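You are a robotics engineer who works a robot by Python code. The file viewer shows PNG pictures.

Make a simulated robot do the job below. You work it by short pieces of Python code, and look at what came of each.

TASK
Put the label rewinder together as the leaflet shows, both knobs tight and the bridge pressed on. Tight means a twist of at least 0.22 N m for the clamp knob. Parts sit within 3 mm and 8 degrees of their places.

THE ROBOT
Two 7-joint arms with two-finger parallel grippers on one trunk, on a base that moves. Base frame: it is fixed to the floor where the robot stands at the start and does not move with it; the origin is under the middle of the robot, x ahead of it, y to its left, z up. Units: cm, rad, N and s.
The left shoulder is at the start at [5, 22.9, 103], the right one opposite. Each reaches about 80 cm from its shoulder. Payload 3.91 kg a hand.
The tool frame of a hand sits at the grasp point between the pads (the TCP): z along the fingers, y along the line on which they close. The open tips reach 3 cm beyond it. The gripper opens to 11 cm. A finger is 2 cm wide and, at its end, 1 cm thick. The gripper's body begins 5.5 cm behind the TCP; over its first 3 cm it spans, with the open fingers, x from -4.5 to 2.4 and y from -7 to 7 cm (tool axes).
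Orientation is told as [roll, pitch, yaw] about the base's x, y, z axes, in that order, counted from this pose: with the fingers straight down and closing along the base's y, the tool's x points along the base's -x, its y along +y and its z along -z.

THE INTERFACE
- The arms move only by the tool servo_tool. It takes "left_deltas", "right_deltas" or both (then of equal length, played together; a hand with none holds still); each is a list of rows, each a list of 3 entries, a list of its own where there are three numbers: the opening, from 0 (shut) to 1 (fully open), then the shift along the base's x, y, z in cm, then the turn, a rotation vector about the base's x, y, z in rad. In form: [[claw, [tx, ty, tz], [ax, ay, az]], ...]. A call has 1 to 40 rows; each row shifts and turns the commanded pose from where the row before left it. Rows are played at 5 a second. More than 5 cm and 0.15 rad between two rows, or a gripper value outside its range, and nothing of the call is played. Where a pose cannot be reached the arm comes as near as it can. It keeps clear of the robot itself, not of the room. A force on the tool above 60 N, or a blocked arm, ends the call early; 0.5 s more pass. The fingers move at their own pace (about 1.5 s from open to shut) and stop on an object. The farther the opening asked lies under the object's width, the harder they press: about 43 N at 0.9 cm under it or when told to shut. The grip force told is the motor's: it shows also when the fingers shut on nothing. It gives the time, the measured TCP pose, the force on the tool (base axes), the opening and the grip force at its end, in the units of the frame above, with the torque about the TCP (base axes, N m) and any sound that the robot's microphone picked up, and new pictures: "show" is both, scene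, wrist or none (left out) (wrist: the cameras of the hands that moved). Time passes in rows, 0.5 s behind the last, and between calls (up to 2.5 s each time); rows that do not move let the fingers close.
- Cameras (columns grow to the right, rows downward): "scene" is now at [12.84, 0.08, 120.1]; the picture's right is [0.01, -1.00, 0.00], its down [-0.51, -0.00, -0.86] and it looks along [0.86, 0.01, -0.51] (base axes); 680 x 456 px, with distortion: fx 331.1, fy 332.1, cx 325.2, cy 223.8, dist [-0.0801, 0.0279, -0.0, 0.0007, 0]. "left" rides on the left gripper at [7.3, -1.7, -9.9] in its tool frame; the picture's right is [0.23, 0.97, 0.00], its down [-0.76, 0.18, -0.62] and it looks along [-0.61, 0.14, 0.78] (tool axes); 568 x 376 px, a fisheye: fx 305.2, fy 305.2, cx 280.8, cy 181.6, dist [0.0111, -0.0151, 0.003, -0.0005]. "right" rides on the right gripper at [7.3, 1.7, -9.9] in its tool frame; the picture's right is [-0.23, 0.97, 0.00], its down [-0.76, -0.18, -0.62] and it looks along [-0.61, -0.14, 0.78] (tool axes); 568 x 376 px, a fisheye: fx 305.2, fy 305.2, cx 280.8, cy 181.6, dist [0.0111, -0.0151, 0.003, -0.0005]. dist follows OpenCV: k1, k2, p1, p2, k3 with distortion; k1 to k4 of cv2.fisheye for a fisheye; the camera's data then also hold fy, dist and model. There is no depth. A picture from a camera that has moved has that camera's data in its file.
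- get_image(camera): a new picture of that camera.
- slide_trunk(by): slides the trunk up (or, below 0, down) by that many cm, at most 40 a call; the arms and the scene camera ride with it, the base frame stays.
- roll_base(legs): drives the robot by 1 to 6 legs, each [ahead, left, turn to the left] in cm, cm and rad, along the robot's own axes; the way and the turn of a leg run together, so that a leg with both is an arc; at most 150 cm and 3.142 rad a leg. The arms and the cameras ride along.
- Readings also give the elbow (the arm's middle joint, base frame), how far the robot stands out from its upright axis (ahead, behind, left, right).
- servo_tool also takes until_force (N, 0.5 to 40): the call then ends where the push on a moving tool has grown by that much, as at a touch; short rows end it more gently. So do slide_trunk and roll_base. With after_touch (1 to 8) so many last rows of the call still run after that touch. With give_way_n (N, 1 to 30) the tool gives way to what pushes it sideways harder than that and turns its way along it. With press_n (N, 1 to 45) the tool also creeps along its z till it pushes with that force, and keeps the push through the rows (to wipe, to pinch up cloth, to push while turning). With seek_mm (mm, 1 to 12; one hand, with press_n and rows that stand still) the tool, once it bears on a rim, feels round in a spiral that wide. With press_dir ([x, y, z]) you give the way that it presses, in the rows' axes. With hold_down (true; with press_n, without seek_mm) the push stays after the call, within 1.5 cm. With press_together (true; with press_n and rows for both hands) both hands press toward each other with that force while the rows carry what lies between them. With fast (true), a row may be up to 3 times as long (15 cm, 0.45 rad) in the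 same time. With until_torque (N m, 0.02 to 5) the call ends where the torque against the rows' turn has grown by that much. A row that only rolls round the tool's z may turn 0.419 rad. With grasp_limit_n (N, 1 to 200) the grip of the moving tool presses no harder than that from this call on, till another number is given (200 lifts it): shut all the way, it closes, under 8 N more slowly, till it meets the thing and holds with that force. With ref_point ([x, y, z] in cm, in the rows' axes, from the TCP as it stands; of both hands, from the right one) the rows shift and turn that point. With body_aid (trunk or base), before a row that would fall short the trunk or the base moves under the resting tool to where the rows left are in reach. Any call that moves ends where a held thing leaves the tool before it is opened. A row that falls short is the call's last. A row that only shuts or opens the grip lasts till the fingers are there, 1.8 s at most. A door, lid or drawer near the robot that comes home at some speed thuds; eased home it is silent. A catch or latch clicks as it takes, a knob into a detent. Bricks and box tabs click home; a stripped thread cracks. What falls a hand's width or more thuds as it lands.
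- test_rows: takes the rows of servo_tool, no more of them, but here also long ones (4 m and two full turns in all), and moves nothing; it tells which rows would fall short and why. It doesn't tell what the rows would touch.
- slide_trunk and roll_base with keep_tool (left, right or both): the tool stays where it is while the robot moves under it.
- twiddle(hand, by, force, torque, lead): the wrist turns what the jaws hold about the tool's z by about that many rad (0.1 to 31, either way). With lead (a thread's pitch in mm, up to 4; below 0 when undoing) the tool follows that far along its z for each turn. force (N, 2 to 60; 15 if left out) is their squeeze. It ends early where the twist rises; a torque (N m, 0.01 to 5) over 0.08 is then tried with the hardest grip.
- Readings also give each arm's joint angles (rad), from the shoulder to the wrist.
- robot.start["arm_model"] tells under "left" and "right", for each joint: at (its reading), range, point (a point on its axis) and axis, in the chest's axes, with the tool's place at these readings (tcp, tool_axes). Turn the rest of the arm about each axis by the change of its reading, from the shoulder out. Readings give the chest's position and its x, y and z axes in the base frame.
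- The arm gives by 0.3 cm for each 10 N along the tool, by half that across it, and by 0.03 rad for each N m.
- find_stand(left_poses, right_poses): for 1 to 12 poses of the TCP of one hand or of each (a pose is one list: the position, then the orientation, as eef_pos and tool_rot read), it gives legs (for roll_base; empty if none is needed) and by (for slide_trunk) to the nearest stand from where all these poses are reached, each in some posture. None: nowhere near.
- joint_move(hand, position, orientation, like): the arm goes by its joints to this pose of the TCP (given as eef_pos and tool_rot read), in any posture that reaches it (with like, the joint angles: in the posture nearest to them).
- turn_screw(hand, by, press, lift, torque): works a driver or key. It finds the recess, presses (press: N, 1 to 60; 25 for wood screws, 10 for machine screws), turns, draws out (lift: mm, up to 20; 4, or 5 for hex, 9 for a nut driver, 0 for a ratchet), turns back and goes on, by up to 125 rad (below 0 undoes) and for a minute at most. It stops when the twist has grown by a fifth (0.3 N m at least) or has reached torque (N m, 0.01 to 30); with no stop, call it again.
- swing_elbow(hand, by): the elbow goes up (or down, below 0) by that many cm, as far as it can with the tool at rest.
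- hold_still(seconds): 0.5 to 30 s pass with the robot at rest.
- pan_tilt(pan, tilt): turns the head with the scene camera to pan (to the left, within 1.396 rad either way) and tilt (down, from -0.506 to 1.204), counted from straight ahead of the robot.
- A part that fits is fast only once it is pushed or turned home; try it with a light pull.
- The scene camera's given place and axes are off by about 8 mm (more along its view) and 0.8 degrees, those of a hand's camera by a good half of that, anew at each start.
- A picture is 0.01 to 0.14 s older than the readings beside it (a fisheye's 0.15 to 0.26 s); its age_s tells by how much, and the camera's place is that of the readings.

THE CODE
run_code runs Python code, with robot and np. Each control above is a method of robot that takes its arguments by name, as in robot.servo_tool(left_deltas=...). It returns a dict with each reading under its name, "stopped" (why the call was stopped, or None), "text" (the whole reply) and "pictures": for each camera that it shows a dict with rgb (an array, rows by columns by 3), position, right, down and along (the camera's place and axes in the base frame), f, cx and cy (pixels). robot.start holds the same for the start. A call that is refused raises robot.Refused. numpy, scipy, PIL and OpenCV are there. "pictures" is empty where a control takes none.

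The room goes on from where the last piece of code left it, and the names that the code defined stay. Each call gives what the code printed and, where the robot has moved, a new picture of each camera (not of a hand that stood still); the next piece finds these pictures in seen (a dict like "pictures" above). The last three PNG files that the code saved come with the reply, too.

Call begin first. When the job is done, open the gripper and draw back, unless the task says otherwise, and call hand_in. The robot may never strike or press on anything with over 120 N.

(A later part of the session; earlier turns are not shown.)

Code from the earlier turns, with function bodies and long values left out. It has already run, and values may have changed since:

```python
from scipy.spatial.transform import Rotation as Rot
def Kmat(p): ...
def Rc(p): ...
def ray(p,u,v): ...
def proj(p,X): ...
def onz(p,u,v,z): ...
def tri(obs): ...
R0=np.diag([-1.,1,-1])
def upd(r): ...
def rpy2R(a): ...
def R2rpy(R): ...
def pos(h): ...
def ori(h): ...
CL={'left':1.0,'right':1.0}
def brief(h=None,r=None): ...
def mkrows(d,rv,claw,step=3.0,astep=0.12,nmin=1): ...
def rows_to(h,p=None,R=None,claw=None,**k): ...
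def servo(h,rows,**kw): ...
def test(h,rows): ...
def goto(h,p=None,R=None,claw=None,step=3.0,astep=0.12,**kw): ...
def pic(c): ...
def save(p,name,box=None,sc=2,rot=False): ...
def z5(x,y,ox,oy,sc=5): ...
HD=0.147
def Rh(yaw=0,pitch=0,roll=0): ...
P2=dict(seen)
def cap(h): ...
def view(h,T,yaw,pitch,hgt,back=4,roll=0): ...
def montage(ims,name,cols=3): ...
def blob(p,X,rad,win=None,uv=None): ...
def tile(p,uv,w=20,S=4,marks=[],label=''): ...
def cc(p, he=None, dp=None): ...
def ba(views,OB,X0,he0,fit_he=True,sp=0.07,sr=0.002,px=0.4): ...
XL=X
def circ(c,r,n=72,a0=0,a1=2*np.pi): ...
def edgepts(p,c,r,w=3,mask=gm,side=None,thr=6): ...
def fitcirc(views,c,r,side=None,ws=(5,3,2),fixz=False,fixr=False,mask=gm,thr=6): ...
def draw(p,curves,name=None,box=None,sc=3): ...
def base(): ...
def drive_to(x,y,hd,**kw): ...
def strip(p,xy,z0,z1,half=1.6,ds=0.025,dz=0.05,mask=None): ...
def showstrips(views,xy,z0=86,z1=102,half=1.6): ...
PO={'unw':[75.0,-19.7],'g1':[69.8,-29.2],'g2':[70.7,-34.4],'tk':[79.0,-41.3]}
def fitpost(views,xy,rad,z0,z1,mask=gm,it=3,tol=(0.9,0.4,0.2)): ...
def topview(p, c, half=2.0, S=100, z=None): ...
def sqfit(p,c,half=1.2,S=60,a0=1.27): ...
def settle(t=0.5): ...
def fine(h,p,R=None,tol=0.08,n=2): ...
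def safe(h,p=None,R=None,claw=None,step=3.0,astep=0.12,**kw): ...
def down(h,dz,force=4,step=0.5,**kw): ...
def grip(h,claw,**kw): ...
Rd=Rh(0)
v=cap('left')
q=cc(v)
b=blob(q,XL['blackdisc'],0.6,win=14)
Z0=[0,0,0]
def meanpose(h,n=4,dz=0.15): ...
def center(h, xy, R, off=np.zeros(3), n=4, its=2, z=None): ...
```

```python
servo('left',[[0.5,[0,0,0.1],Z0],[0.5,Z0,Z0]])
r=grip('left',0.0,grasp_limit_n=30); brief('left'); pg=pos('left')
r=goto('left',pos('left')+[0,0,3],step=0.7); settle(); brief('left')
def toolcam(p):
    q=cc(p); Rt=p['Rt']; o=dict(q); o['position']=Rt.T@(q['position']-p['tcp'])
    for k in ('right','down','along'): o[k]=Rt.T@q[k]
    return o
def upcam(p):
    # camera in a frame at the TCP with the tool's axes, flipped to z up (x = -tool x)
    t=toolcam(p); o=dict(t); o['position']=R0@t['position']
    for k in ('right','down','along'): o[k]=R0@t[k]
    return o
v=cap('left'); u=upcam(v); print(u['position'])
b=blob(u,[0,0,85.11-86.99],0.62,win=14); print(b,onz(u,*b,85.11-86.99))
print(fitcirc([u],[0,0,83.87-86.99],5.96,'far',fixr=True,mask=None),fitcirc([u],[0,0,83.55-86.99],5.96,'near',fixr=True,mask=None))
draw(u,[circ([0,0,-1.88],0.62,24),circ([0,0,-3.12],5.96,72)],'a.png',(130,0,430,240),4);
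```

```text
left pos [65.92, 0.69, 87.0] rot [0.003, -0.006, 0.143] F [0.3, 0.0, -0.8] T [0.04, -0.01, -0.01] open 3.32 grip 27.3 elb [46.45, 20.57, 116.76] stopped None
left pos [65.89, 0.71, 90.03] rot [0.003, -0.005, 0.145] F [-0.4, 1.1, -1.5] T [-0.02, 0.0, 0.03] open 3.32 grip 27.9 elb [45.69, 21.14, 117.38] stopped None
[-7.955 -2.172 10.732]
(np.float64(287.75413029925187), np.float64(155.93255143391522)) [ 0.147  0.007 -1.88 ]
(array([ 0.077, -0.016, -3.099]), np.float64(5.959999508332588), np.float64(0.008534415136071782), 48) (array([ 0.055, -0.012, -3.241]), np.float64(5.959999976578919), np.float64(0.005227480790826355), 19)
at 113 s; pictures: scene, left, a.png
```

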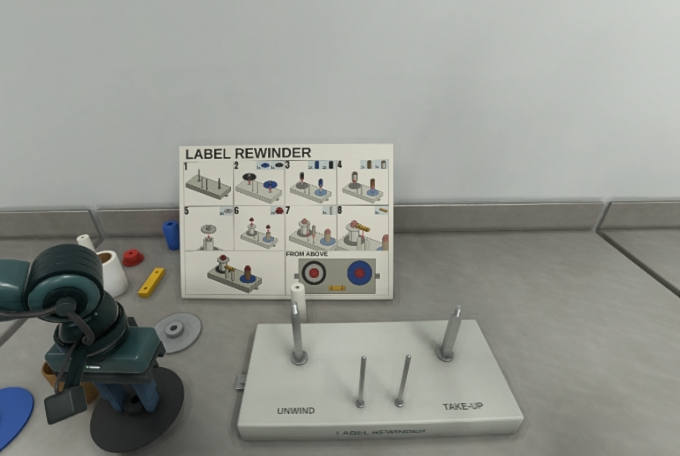

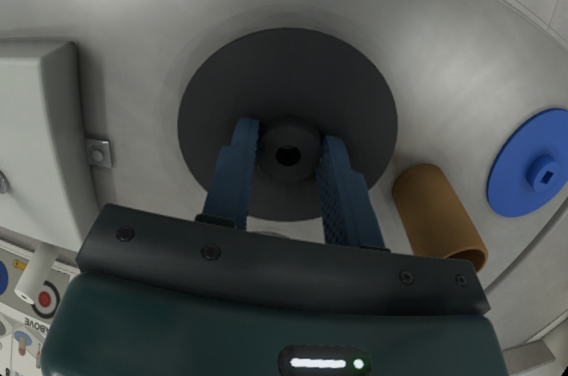

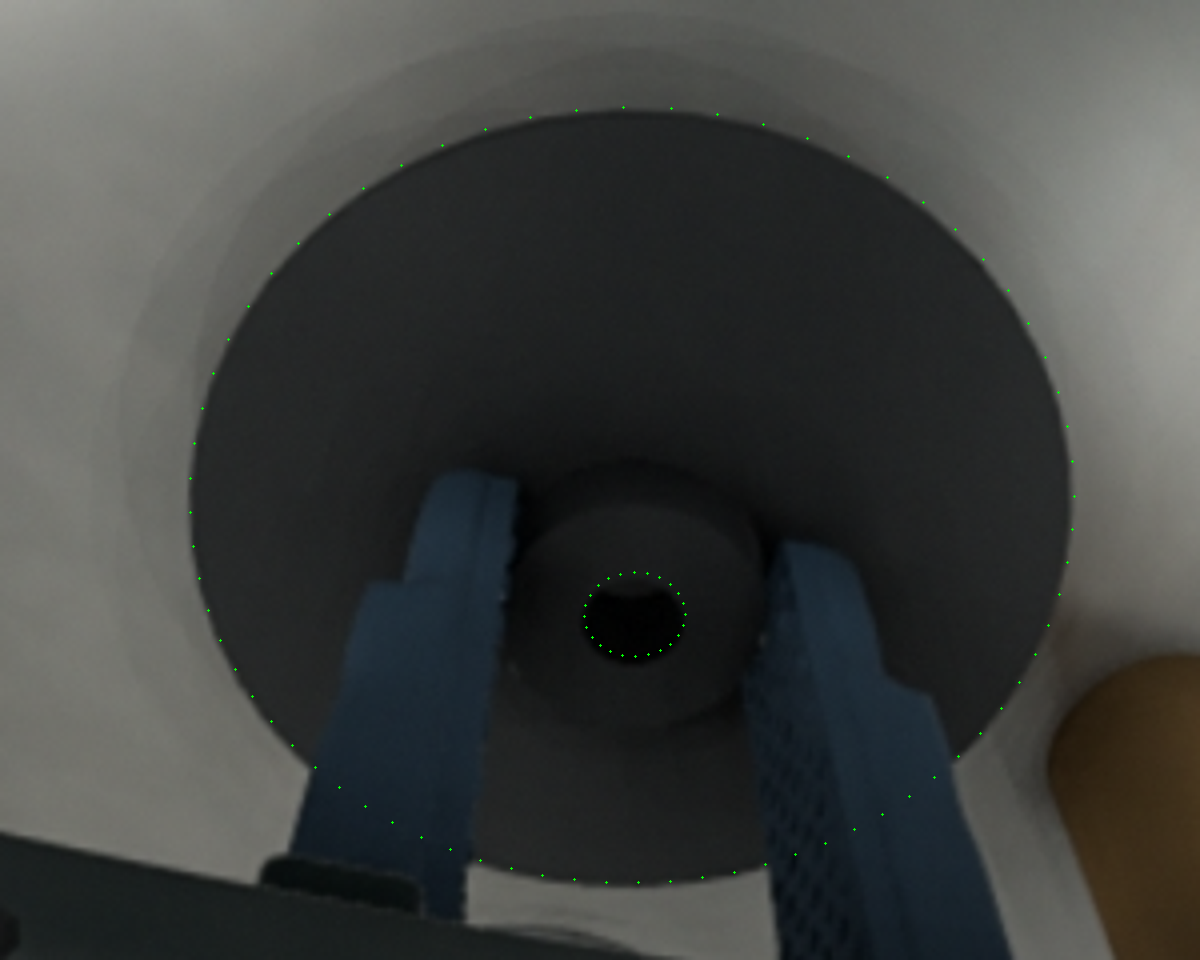

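```python
off=np.array([-0.07,-0.01,3.5])
safe('left',[65.9,0.7,105.5],Rd,step=2)
safe('left',[*PO['unw'],105.5],Rd,step=2)
safe('left',[*PO['unw'],103.2],Rd,step=1)
center('left',PO['unw'],Rd,off)
r=down('left',4.5,force=3,step=0.25); brief('left'); print('bottom z',pos('left')[2]-3.5)
```

```text
center err [0.006 0.124 0.   ] [-0.004  0.002  0.004]
center err [-0.022 -0.058  0.   ] [-0.004  0.002  0.004]
left pos [76.14, -19.77, 98.87] rot [-0.007, -0.004, 0.154] F [0.3, -0.8, -0.8] T [-0.02, 0.02, -0.03] open 3.32 grip 27.6 elb [61.24, 5.53, 124.65] stopped stopped in row 18 (left hand): the force on the tool changed by as much as was asked; the commanded pose now lies on the row's line, as far along as the tool got
bottom z 95.37
at 128 s; pictures: scene, left
```

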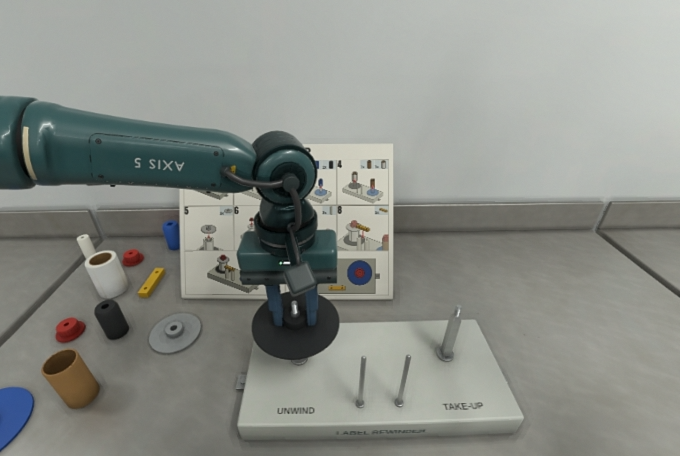

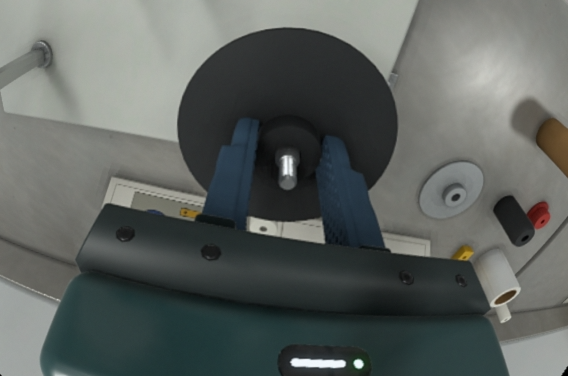

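```python
v=cap('left'); save(v,'a.png',(200,80,380,230),6)
r=down('left',pos('left')[2]-93.95,force=8,step=0.4); brief('left')
```

```text
left pos [76.17, -19.75, 93.85] rot [-0.006, -0.001, 0.151] F [-0.9, -2.2, -1.0] T [-0.08, -0.02, 0.0] open 3.32 grip 27.9 elb [62.34, 5.42, 122.07] stopped None
at 131 s; pictures: scene, left, a.png
```

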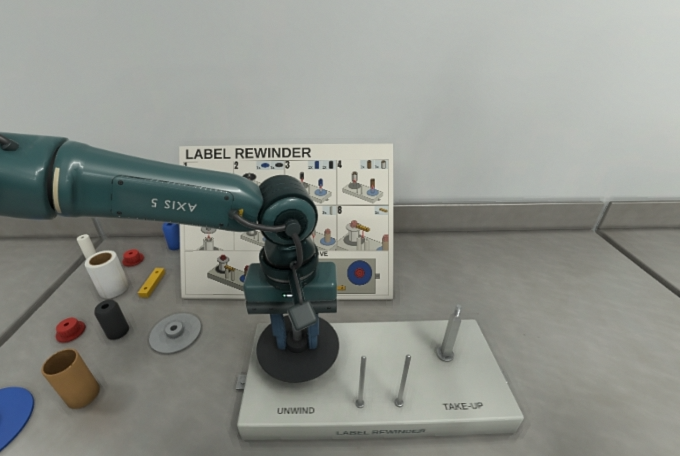

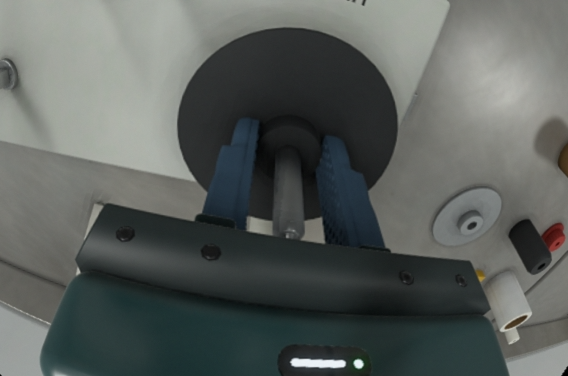

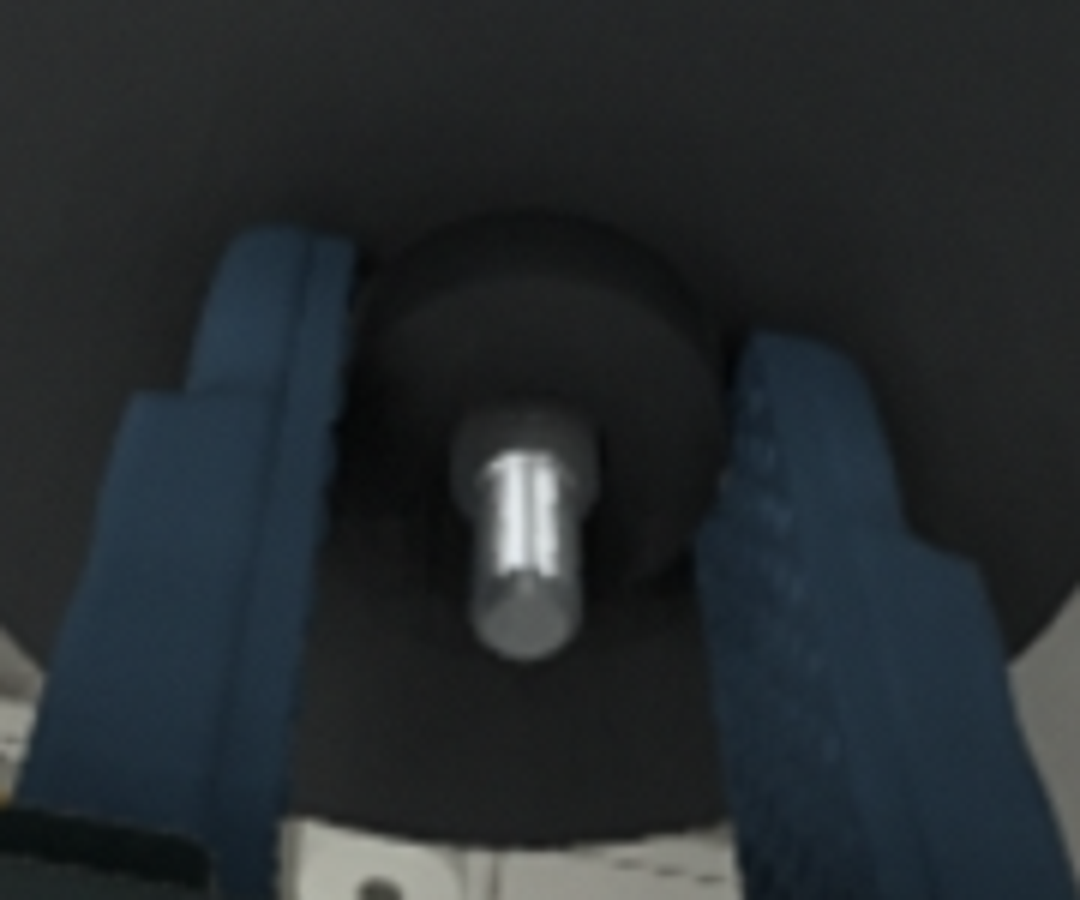

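```python
r=grip('left',0.45); print([l for l in r['text'].split('\n') if 'sound' in l.lower() or 'heard' in l.lower()]); brief('left')
safe('left',[76.2,-19.7,104],Rd,step=2); settle()
v=cap('left'); q=cc(v)
print(fitcirc([q],[*PO['unw'],88],5.96,'far',fixr=True,mask=None))
draw(q,[circ([*PO['unw'],88],5.96,72)],'a.png',(130,0,430,240),4);
print(r['text'])
```

```text
[]
left pos [76.13, -19.66, 93.79] rot [-0.006, -0.001, 0.151] F [0.7, -0.7, 0.0] T [0.01, -0.02, -0.02] open 4.91 grip 0.0 elb [62.4, 5.59, 122.26] stopped None
(array([ 76.234, -19.868,  88.245]), np.float64(5.95999940240081), np.float64(0.011585172245323072), 57)
time_s: 131.5
left_eef_pos: [76.13, -19.66, 93.79]
left_tool_rot: [-0.006, -0.001, 0.151]
left_wrist_force: [0.7, -0.7, 0.0]
left_mean force: [-0.24, -0.98, -0.06]
left_ft_torque: [0.01, -0.02, -0.02]
left_opening: 4.91
left_grip_force: 0.0
left_joint angles: [1.902, 0.365, -1.986, 1.749, -1.302, 1.234, -1.862]
left_elbow: [62.4, 5.59, 122.26]
right_eef_pos: [72.49, -62.75, 125.62]
right_tool_rot: [0.002, -0.038, 0.159]
right_wrist_force: [-0.1, 0.3, -0.2]
right_mean force: [-0.06, 0.35, -0.21]
right_ft_torque: [0.0, 0.0, 0.01]
right_opening: 11.01
right_grip_force: 0.0
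right_joint angles: [2.96, 1.033, -2.311, 1.663, -0.929, 2.007, -2.625]
right_elbow: [50.35, -78.03, 129.61]
left joints allow a turn about the tool's z of: [1.047, -5.236]
trunk travel left (down, up): [-35.2, 15.1]
robot x, y, heading: [33.4, -31.45, 0.145]
stands out: [48.0, 29.5, 38.7, 55.8]
chest position: [33.98, -31.45, 113.17]
chest axes: [[0.9891, 0.1473, 0.0], [-0.1473, 0.9891, 0.0], [0.0, 0.0, 1.0]]
head pan, tilt: [-0.002, 0.55]
at 134 s; pictures: scene, left, a.png
```

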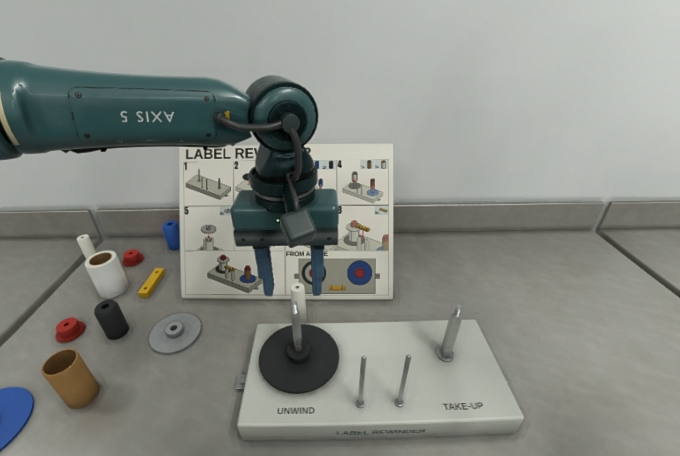

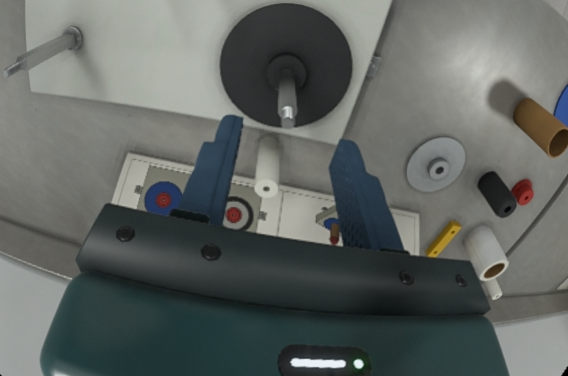

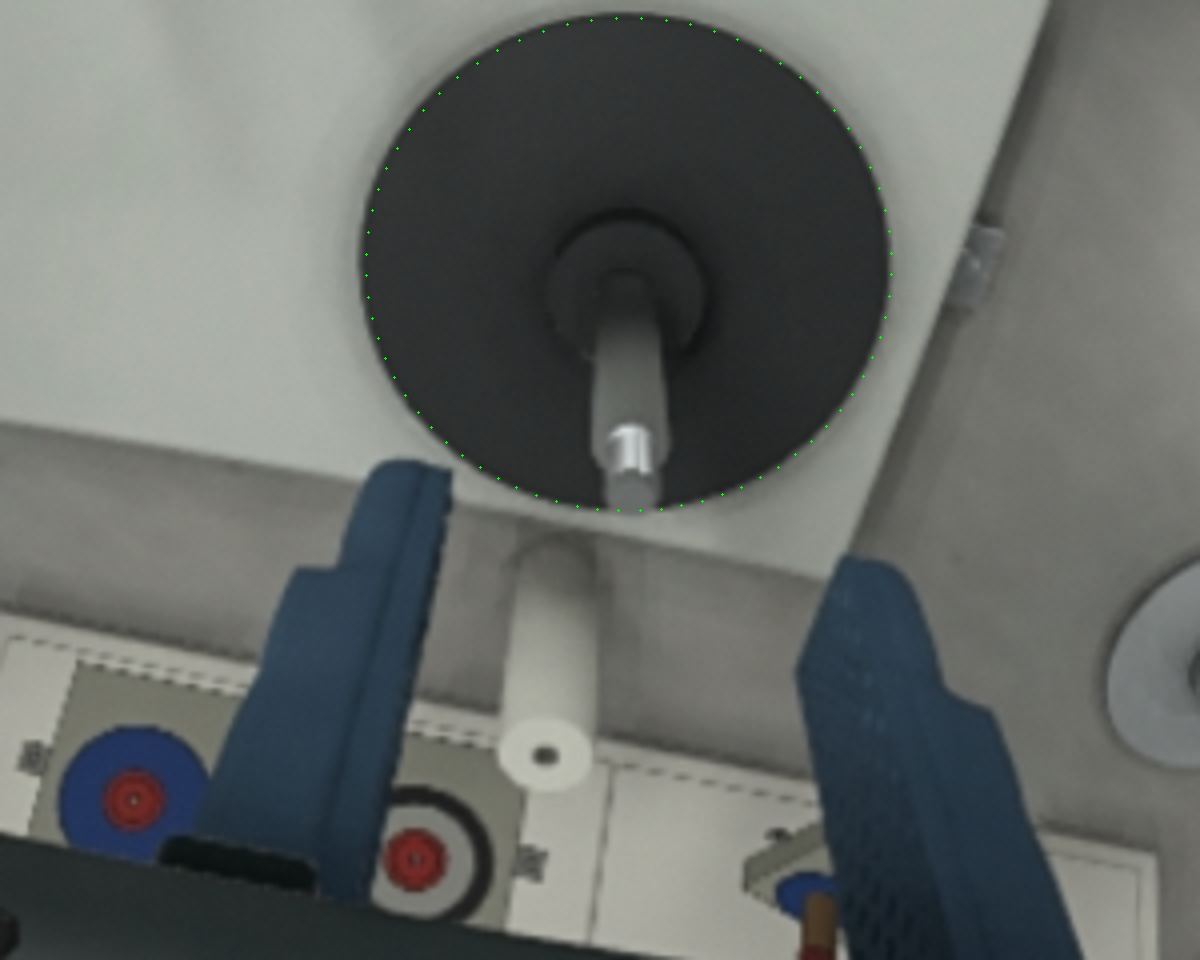

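```python
Rb=rpy2R([0,0,0.18]); c=[60.85,22.945]
safe('left',[70,0,105],Rb,claw=0.5)
safe('left',[*c,102],Rb)
safe('left',[*c,89.5],Rb,step=2); center('left',c,Rb)
v=cap('left');q=cc(v); print(sqfit(q,XL['bluedisc']))
r=down('left',3.2,force=3,step=0.25); brief('left')
```

```text
center err [-0.084 -0.031  0.   ] [ 0.001 -0.    -0.004]
center err [-0.034  0.043  0.   ] [ 0.002  0.    -0.004]
[60.772 22.921  0.186  1.281]
left pos [60.85, 23.06, 86.87] rot [0.008, -0.001, 0.176] F [0.6, 0.6, -0.5] T [-0.03, 0.04, 0.05] open 5.51 grip 0.0 elb [31.36, 22.71, 111.56] stopped stopped in row 13 (left hand): the force on the tool changed by as much as was asked; the commanded pose now lies on the row's line, as far along as the tool got
at 148 s; pictures: scene, left
```

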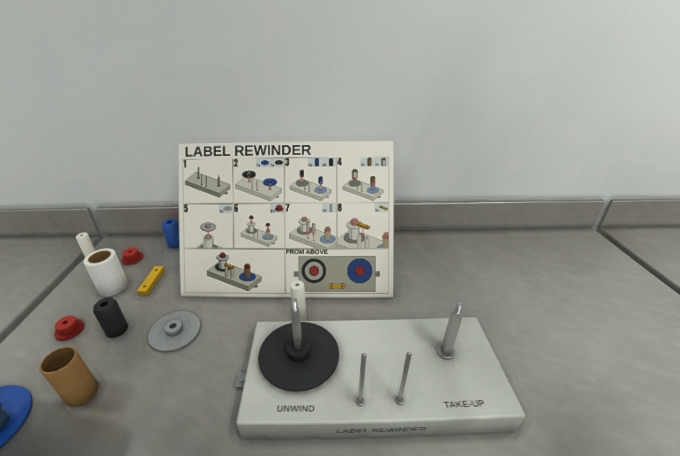

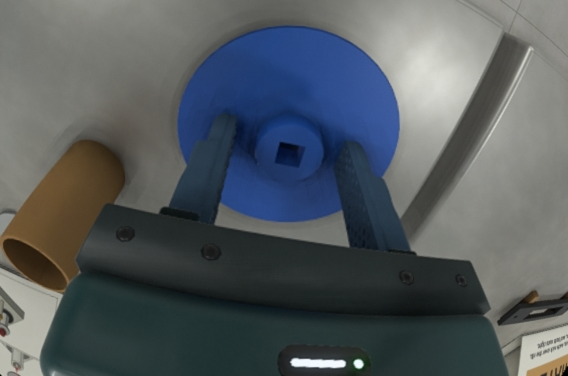

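```python
servo('left',[[0.5,[0,0,0.1],Z0],[0.5,Z0,Z0]])
r=grip('left',0.0,grasp_limit_n=30); brief('left'); pg=pos('left')
r=goto('left',pos('left')+[0,0,3],step=0.7); settle(); brief('left')
v=cap('left'); u=upcam(v)
print(sqfit(u,[0,0,-1.86]))
print(fitcirc([u],[0,0,83.87-86.99],5.95,'far',fixr=True,mask=None),fitcirc([u],[0,0,83.55-86.99],5.95,'near',fixr=True,mask=None))
safe('left',[*c,105.5],Rb,step=2)
Rt_=rpy2R([0,0,0.15])
safe('left',[70,-5,106.5],Rt_,step=2.5)
safe('left',[*PO['tk'],106.5],Rt_,step=2.5); brief('left')
```

```text
left pos [60.79, 23.01, 87.04] rot [0.008, -0.001, 0.178] F [0.2, -0.1, -0.3] T [0.03, 0.0, 0.0] open 3.33 grip 25.8 elb [31.27, 22.87, 111.66] stopped None
left pos [60.73, 22.96, 90.07] rot [0.008, -0.001, 0.178] F [0.8, 0.0, -1.2] T [-0.03, -0.02, 0.0] open 3.33 grip 24.7 elb [30.9, 22.64, 111.91] stopped None
[-0.095  0.005  0.008  1.26 ]
(array([-0.054,  0.043, -3.237]), np.float64(5.949999153116224), np.float64(0.017760101369268533), 47) (array([-0.068,  0.067, -3.529]), np.float64(5.9499999482212615), np.float64(0.0054912907169901715), 19)
left pos [79.61, -41.43, 106.5] rot [0.003, -0.003, 0.15] F [-0.5, -0.3, -1.1] T [-0.01, -0.01, 0.01] open 3.33 grip 25.6 elb [63.76, -16.09, 122.8] stopped None
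at 160 s; pictures: scene, left
```

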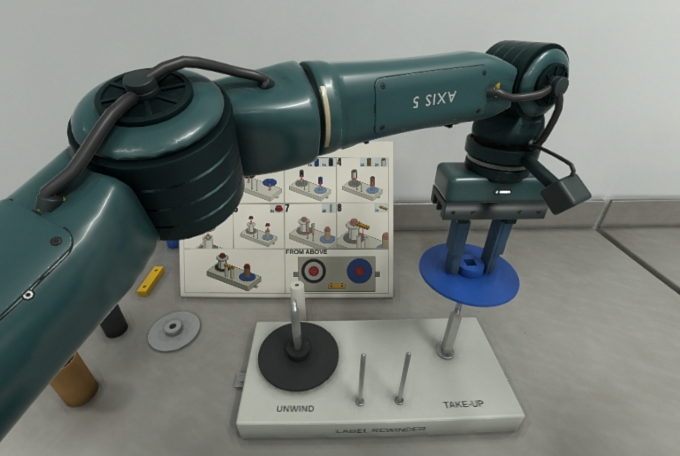

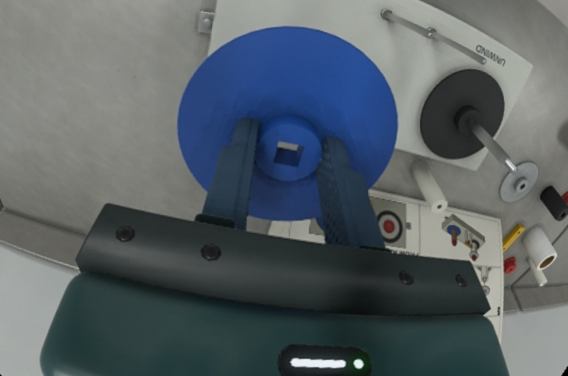

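```python
off=np.array([0.07,0.02,3.55]); Rt_=rpy2R([0,0,0.145])
safe('left',[*PO['tk'],101.8],Rt_,step=1)
center('left',PO['tk'],Rt_,off)
r=down('left',4.5,force=4,step=0.25); brief('left'); print('bottom z',pos('left')[2]-3.55)
v=cap('left'); save(v,'a.png',(200,80,380,230),6)
```

```text
center err [0.032 0.083 0.   ] [0.005 0.005 0.001]
center err [ 0.076 -0.039  0.   ] [-0.003 -0.007  0.001]
left pos [79.62, -41.49, 97.4] rot [0.002, -0.001, 0.146] F [-3.0, -0.6, 0.8] T [0.02, 0.12, 0.03] open 3.33 grip 25.7 elb [65.05, -15.64, 119.08] stopped None
bottom z 93.85000000000001
at 171 s; pictures: scene, left, a.png
```

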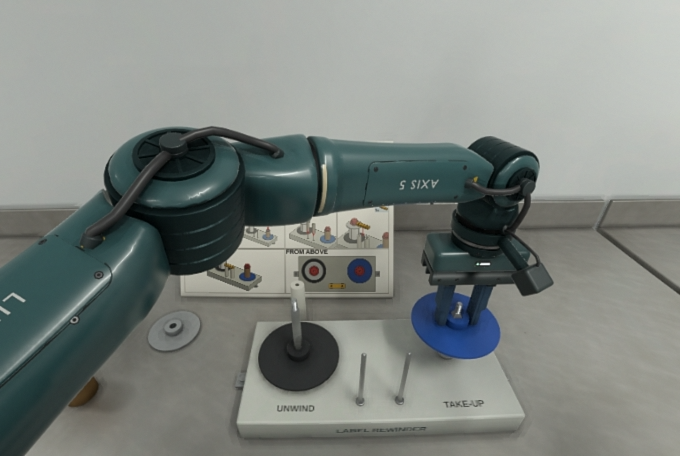

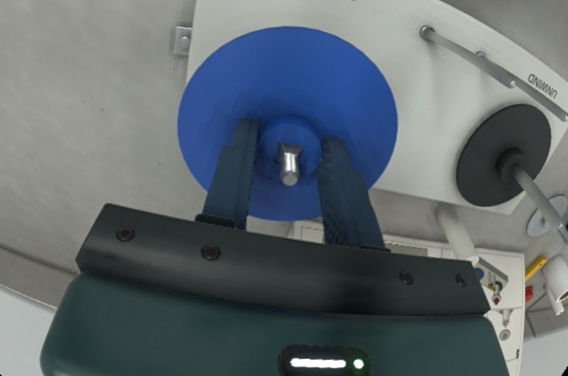

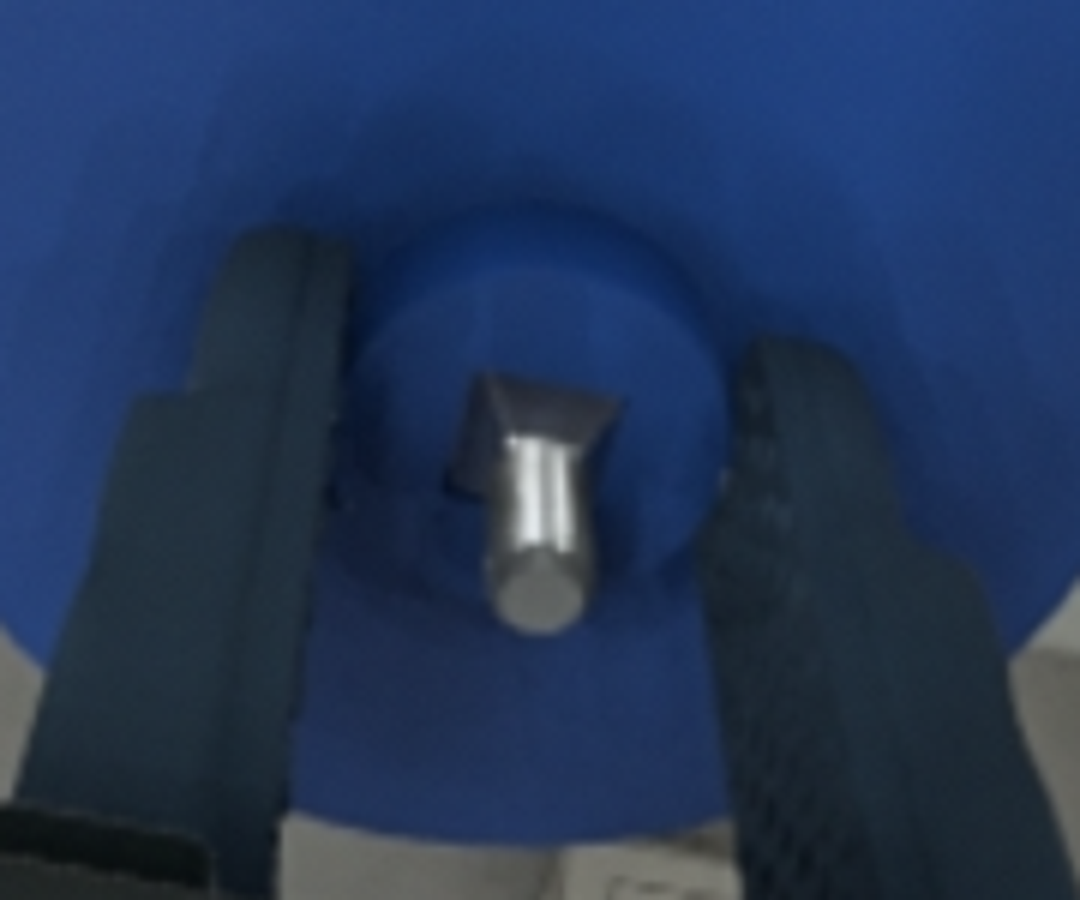

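```python
def sounds(r): return [l for l in r['text'].split('\n') if any(w in l.lower() for w in ('sound','heard','click','thud','crack'))]
servo('left',[[0,[-0.06,0,0],Z0]])
r=down('left',pos('left')[2]-92.55,force=8,step=0.4); brief('left')
if not r['stopped']:
    r=grip('left',0.45); print(sounds(r)); brief('left')
    safe('left',[*PO['tk'],104],Rd,step=2); settle()
    v=cap('left'); q=cc(v)
    print(fitcirc([q],[*PO['tk'],88],5.95,'far',fixr=True,mask=None))
    draw(q,[circ([*PO['tk'],88.2],5.95,72)],'a.png',(130,0,430,240),4);
```

```text
left pos [79.69, -41.41, 92.42] rot [0.004, -0.004, 0.145] F [0.9, 0.0, -0.8] T [0.02, 0.02, 0.01] open 3.33 grip 24.9 elb [65.15, -15.54, 116.52] stopped None
[]
left pos [79.69, -41.41, 92.42] rot [0.004, -0.004, 0.145] F [1.4, -0.7, 1.0] T [0.0, -0.01, 0.0] open 4.9 grip 0.0 elb [65.15, -15.54, 116.52] stopped None
(array([ 79.476, -41.51 ,  88.267]), np.float64(5.949999383488576), np.float64(0.010518241420288454), 56)
at 177 s; pictures: scene, left, a.png
```

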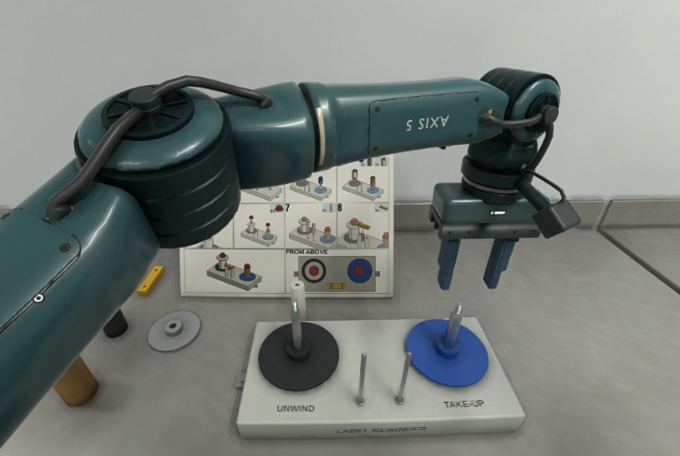

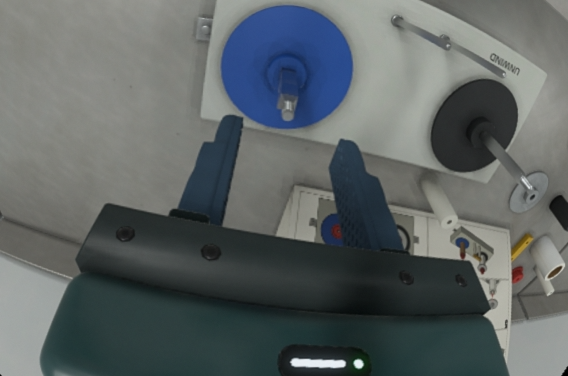

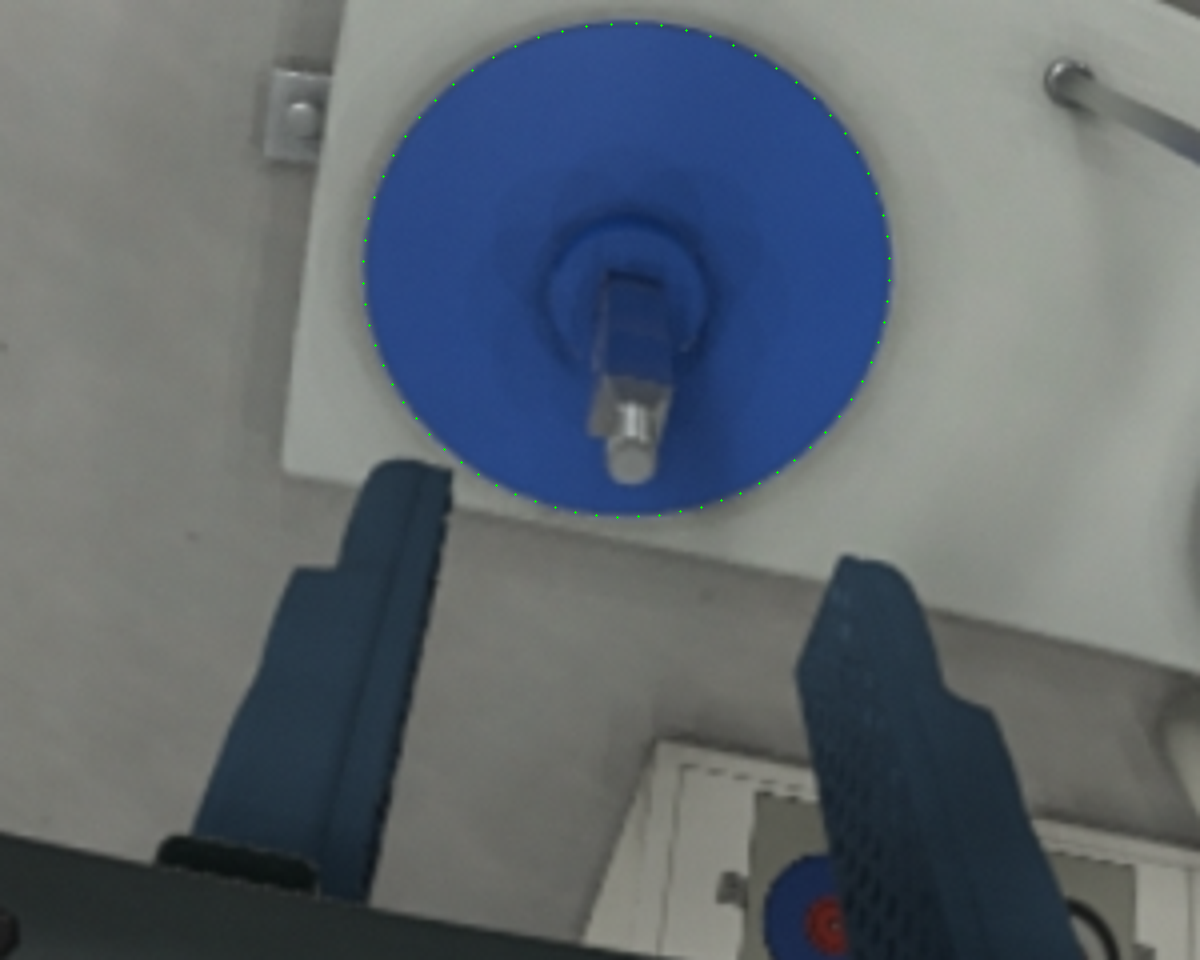

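```python
PO['unw']=np.array([76.26,-19.77]); PO['tk']=np.array([79.53,-41.49])
c=[79.375,15.0]
safe('left',[*PO['tk'],106],Rd)
safe('left',[72,-8,106],Rd,claw=0.52)
safe('left',[*c,100],Rd)
safe('left',[*c,94.5],Rd,step=2); center('left',c,Rd)
v=cap('left');q=cc(v); b=blob(q,XL['blacksl'],0.6,win=14); print(b,onz(q,*b,89.9))
r=down('left',pos('left')[2]-90.0,force=4,step=0.5); brief('left')
```

```text
center err [0.143 0.14  0.   ] [-0.     0.001 -0.003]
center err [-0.013  0.018  0.   ] [-0.006 -0.001  0.003]
(np.float64(287.27415222656975), np.float64(127.65043320290665)) [79.273 14.981 89.9  ]
left pos [79.41, 15.05, 90.04] rot [0.006, 0.0, 0.144] F [-0.6, -0.4, 0.0] T [0.03, 0.02, 0.0] open 5.74 grip 0.1 elb [49.88, 19.57, 114.5] stopped None
at 192 s; pictures: scene, left
```

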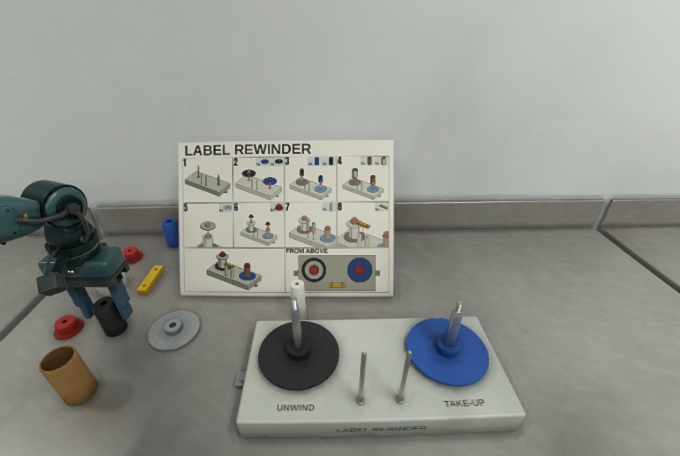

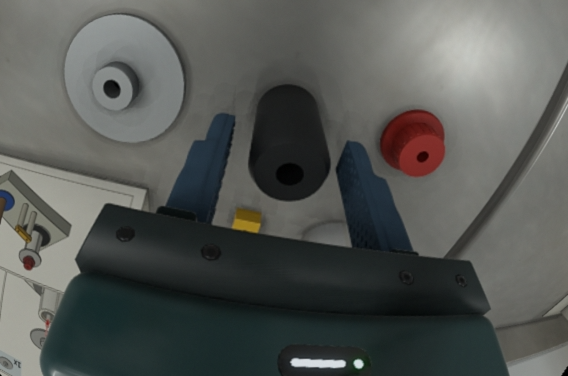

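```python
r=grip('left',0.0,grasp_limit_n=30); brief('left'); pg=pos('left')
r=goto('left',pos('left')+[0,0,3],step=0.7); settle(); brief('left')
v=cap('left'); u=upcam(v)
zt=89.9-pg[2]; zb=83.5-pg[2]
b=blob(u,[0,0,zt],0.62,win=14); print(onz(u,*b,zt))
f=fitcirc([u],[0,0,zb],1.82,'near',fixz=True,mask=None); print(f)
draw(u,[circ([0,0,zt],0.62,24),circ([0,0,zb],1.82,48)],'a.png',(200,60,380,230),6);
```

```text
left pos [79.41, 15.05, 90.04] rot [0.006, -0.002, 0.144] F [-0.1, 0.4, 0.4] T [-0.03, -0.03, 0.01] open 3.75 grip 27.7 elb [49.88, 19.57, 114.5] stopped None
left pos [79.32, 15.16, 92.84] rot [0.006, -0.002, 0.144] F [0.1, -0.2, -0.4] T [-0.01, 0.02, 0.02] open 3.75 grip 27.9 elb [50.0, 19.26, 115.45] stopped None
[ 0.064  0.041 -0.14 ]
(array([ 0.017, -0.005, -6.54 ]), np.float64(1.9438792199881554), np.float64(0.007528756210587462), 33)
at 195 s; pictures: scene, left, a.png
```

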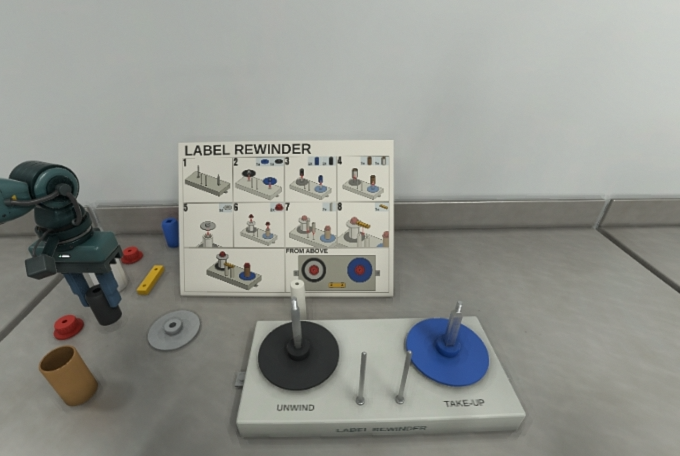

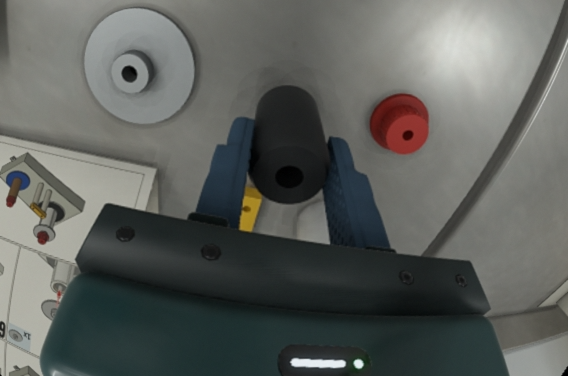

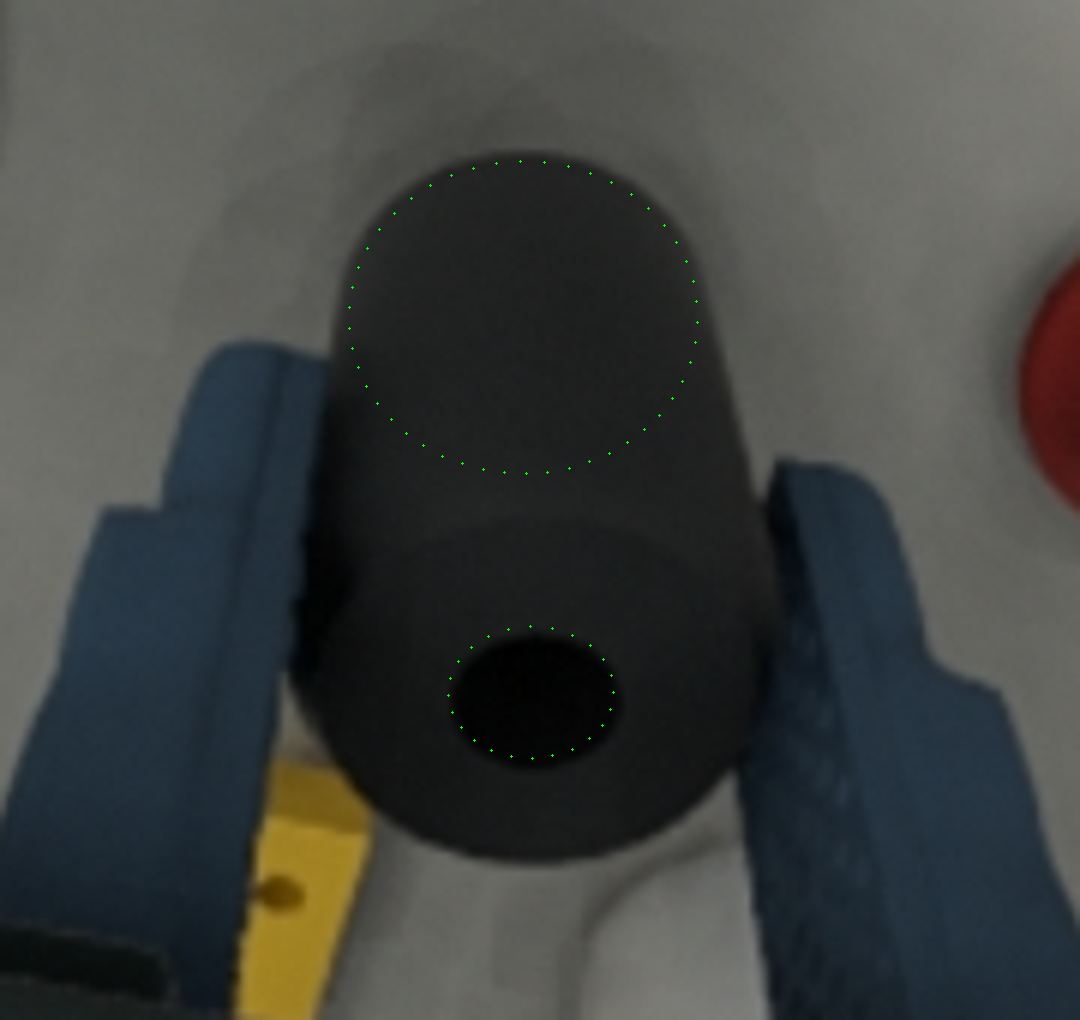

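```python
def meanF(h,t=0.6):
    r=settle(t); return np.array(r.get(h+'_mean force',r[h+'_wrist_force']),float)
def slide_on(h,zb_off,z_seat,force=5,seg=2.5,step=0.3,maxit=14,extra=0.5):
    # lower till the part's bottom is at z_seat, easing off side forces between segments
    last=None
    for it in range(maxit):
        zb=pos(h)[2]-zb_off; dz=min(seg,zb-z_seat+extra)
        if dz<0.05: break
        r=down(h,dz,force=force,step=step); st=r['stopped']; snd=sounds(r)
        F=meanF(h); zb=pos(h)[2]-zb_off
        print('zb %.2f'%zb,'xy',pos(h)[:2],'F',F,'stop' if st else '',snd or '')
        if st and zb<z_seat+0.3: return True
        if st and last is not None and last-zb<0.12: return False
        last=zb if st else None
        if np.linalg.norm(F[:2])>1.2: servo(h,[[CL[h],[*np.clip(F[:2]*0.018,-0.1,0.1),0],Z0]])
    return None
off=np.array([-0.03,0.01,6.5])
safe('left',[79.3,15,109],Rd,step=2.5)
safe('left',[*PO['unw'],109],Rd,step=2.5)
safe('left',[*PO['unw'],106.2],Rd,step=1)
center('left',PO['unw'],Rd,off)
print(slide_on('left',6.5,89.5)); brief('left')
```

```text
center err [0.027 0.029 0.   ] [0.002 0.006 0.   ]
center err [ 0.046 -0.004  0.   ] [ 0.002 -0.004  0.001]
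zb 97.23 xy [ 76.27 -19.74] F [ 0.19  0.82 -0.73]  
zb 94.46 xy [ 76.23 -19.76] F [ 0.82  1.98 -0.46]  
zb 92.04 xy [ 76.2  -19.84] F [ 0.   -0.07 -0.8 ]  
zb 89.53 xy [ 76.2  -19.85] F [-0.21  0.38 -0.86]  
zb 89.43 xy [ 76.18 -19.81] F [ 0.23 -0.01  0.29] stop 
True
left pos [76.18, -19.81, 95.93] rot [-0.001, 0.005, 0.145] F [0.4, -0.4, 0.2] T [-0.02, 0.0, 0.0] open 3.75 grip 28.2 elb [62.21, 6.43, 120.09] stopped None
at 220 s; pictures: scene, left
```

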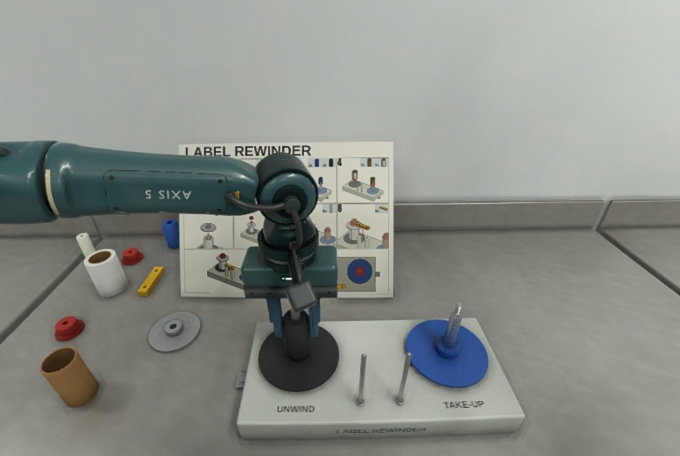

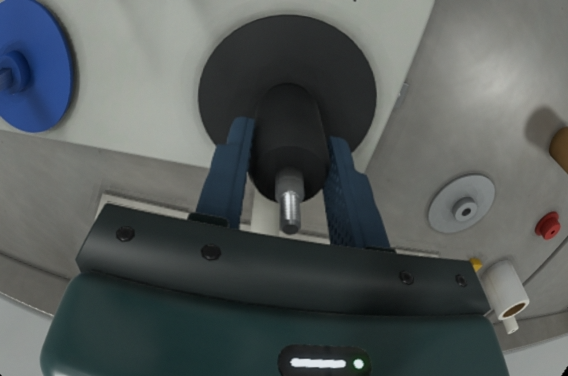

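```python
r=grip('left',0.52); print(sounds(r))
safe('left',[*PO['unw'],107],Rd,step=2)
safe('left',[68,-10,108],Rd,claw=1.0)
UW=np.array([[np.cos(HD),np.sin(HD)],[-np.sin(HD),np.cos(HD)]])
def uw(p): return UW@np.array(p)[:2]
def xy(u,w): return UW.T@np.array([u,w])
for nm,pp_,px in [('splash foot',P2['scene'],(275,196)),('edge',P2['scene'],(300,427)),('edge',P2['scene'],(30,431))]: print(nm,uw(onz(pp_,*px,83.5)))
r=drive_to(*xy(28.5,-14),HD-0.6); print(r['text'])
```

```text
[]
splash foot [109.248  -1.784]
edge [ 54.685 -11.273]
edge [53.689 17.859]
drive [[0.02, 22.0, 0.0], [0.0, 0.0, -0.6]] -> [30.93, -9.52, -0.455] dt 4.0 None
time_s: 227.5
left_eef_pos: [70.82, -10.97, 107.88]
left_tool_rot: [0.004, -0.01, -0.454]
left_wrist_force: [-0.2, -0.6, -0.7]
left_ft_torque: [0.01, -0.03, 0.02]
left_opening: 11.0
left_grip_force: 0.0
left_joint angles: [2.089, 0.798, -1.693, 2.042, -1.145, 1.632, -1.909]
left_elbow: [72.28, 18.79, 124.08]
right_eef_pos: [44.89, -56.99, 125.51]
right_tool_rot: [0.004, -0.039, -0.439]
right_wrist_force: [-0.9, -0.2, 1.0]
right_ft_torque: [0.01, -0.02, -0.01]
right_opening: 11.01
right_grip_force: 0.1
right_joint angles: [2.958, 1.03, -2.307, 1.658, -0.927, 2.007, -2.627]
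right_elbow: [17.92, -57.3, 129.56]
trunk travel left (down, up): [-35.0, 15.3]
robot x, y, heading: [30.93, -9.52, -0.455]
stands out: [41.3, 29.5, 49.8, 55.8]
chest position: [30.66, -9.47, 113.01]
chest axes: [[0.9006, -0.4346, 0.0001], [0.4346, 0.9006, 0.0005], [-0.0003, -0.0004, 1.0]]
head pan, tilt: [-0.002, 0.55]
at 228 s; pictures: scene, right, left
```

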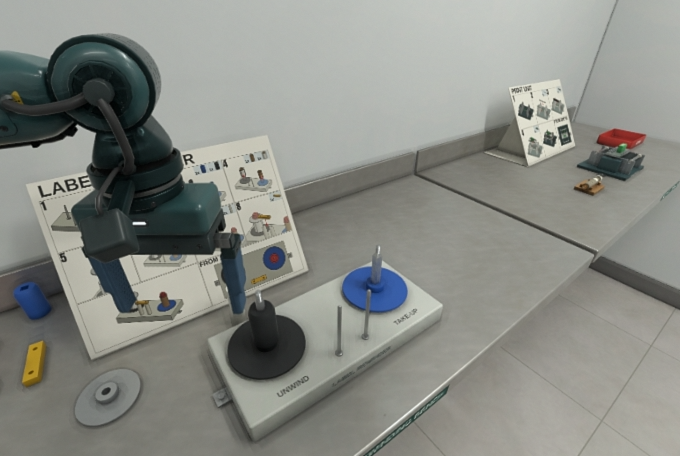

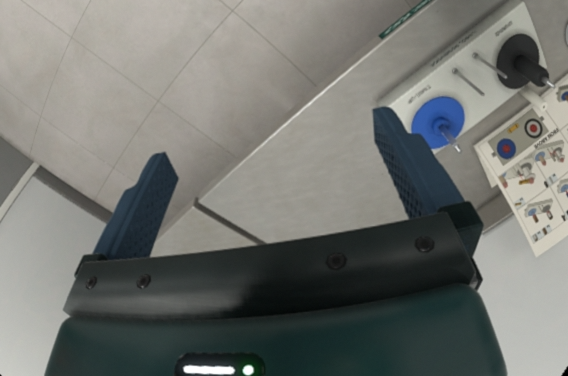

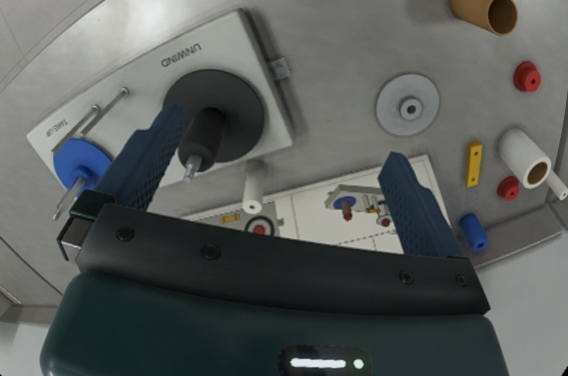

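```python
safe('left',[76,16,106],Rd)
VB=[]
for p_,yaw,pitch in [((84,19,102),0,-0.1),((90,25,101),0,-0.1),((96,20,101),0,-0.25),((97,28,101),-0.5,-0.25),((92,20,101),0.5,-0.2),((100,21,99),0,-0.4)]:
    R=Rh(yaw,pitch); t=test('left',rows_to('left',p_,R))
    if 'every row' not in t: print(p_,t); continue
    goto('left',p_,R,step=2.5); settle(); VB.append(cap('left')); brief('left')
montage([v['rgb'][:270] for v in VB],'a.png',2)
```

```text
left pos [84.16, 19.13, 102.1] rot [0.006, -0.099, 0.15] F [-0.8, -0.4, -0.2] T [0.01, 0.0, 0.0] open 11.0 grip 0.1 elb [59.54, 36.9, 112.94] stopped None
left pos [90.1, 25.07, 101.14] rot [-0.002, -0.105, 0.14] F [-0.7, 0.2, 0.3] T [0.01, 0.01, 0.02] open 11.0 grip 0.1 elb [60.59, 35.81, 113.55] stopped None
left pos [96.04, 19.85, 100.88] rot [-0.001, -0.247, 0.153] F [0.5, -0.4, 0.4] T [0.01, 0.0, 0.0] open 11.0 grip 0.0 elb [64.99, 32.85, 114.92] stopped None
(97, 28, 101) left hand would fall short: row 4, 5 (row 4: joint 7 at its end (1 is at the shoulder); short by 0.9 cm and 0.052 rad; another posture of the arm reaches the last pose; with body_aid the robot looks for a place from which the rows are in reach)
left pos [92.01, 20.1, 100.91] rot [0.0, -0.203, 0.645] F [0.4, -0.7, 0.1] T [0.01, 0.01, -0.01] open 11.0 grip 0.0 elb [63.85, 33.67, 114.47] stopped None
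left pos [99.98, 20.92, 99.12] rot [0.002, -0.392, 0.15] F [0.6, 0.5, 1.0] T [-0.01, 0.0, -0.02] open 11.0 grip 0.1 elb [65.41, 32.55, 114.9] stopped None
at 239 s; pictures: scene, left, a.png
```

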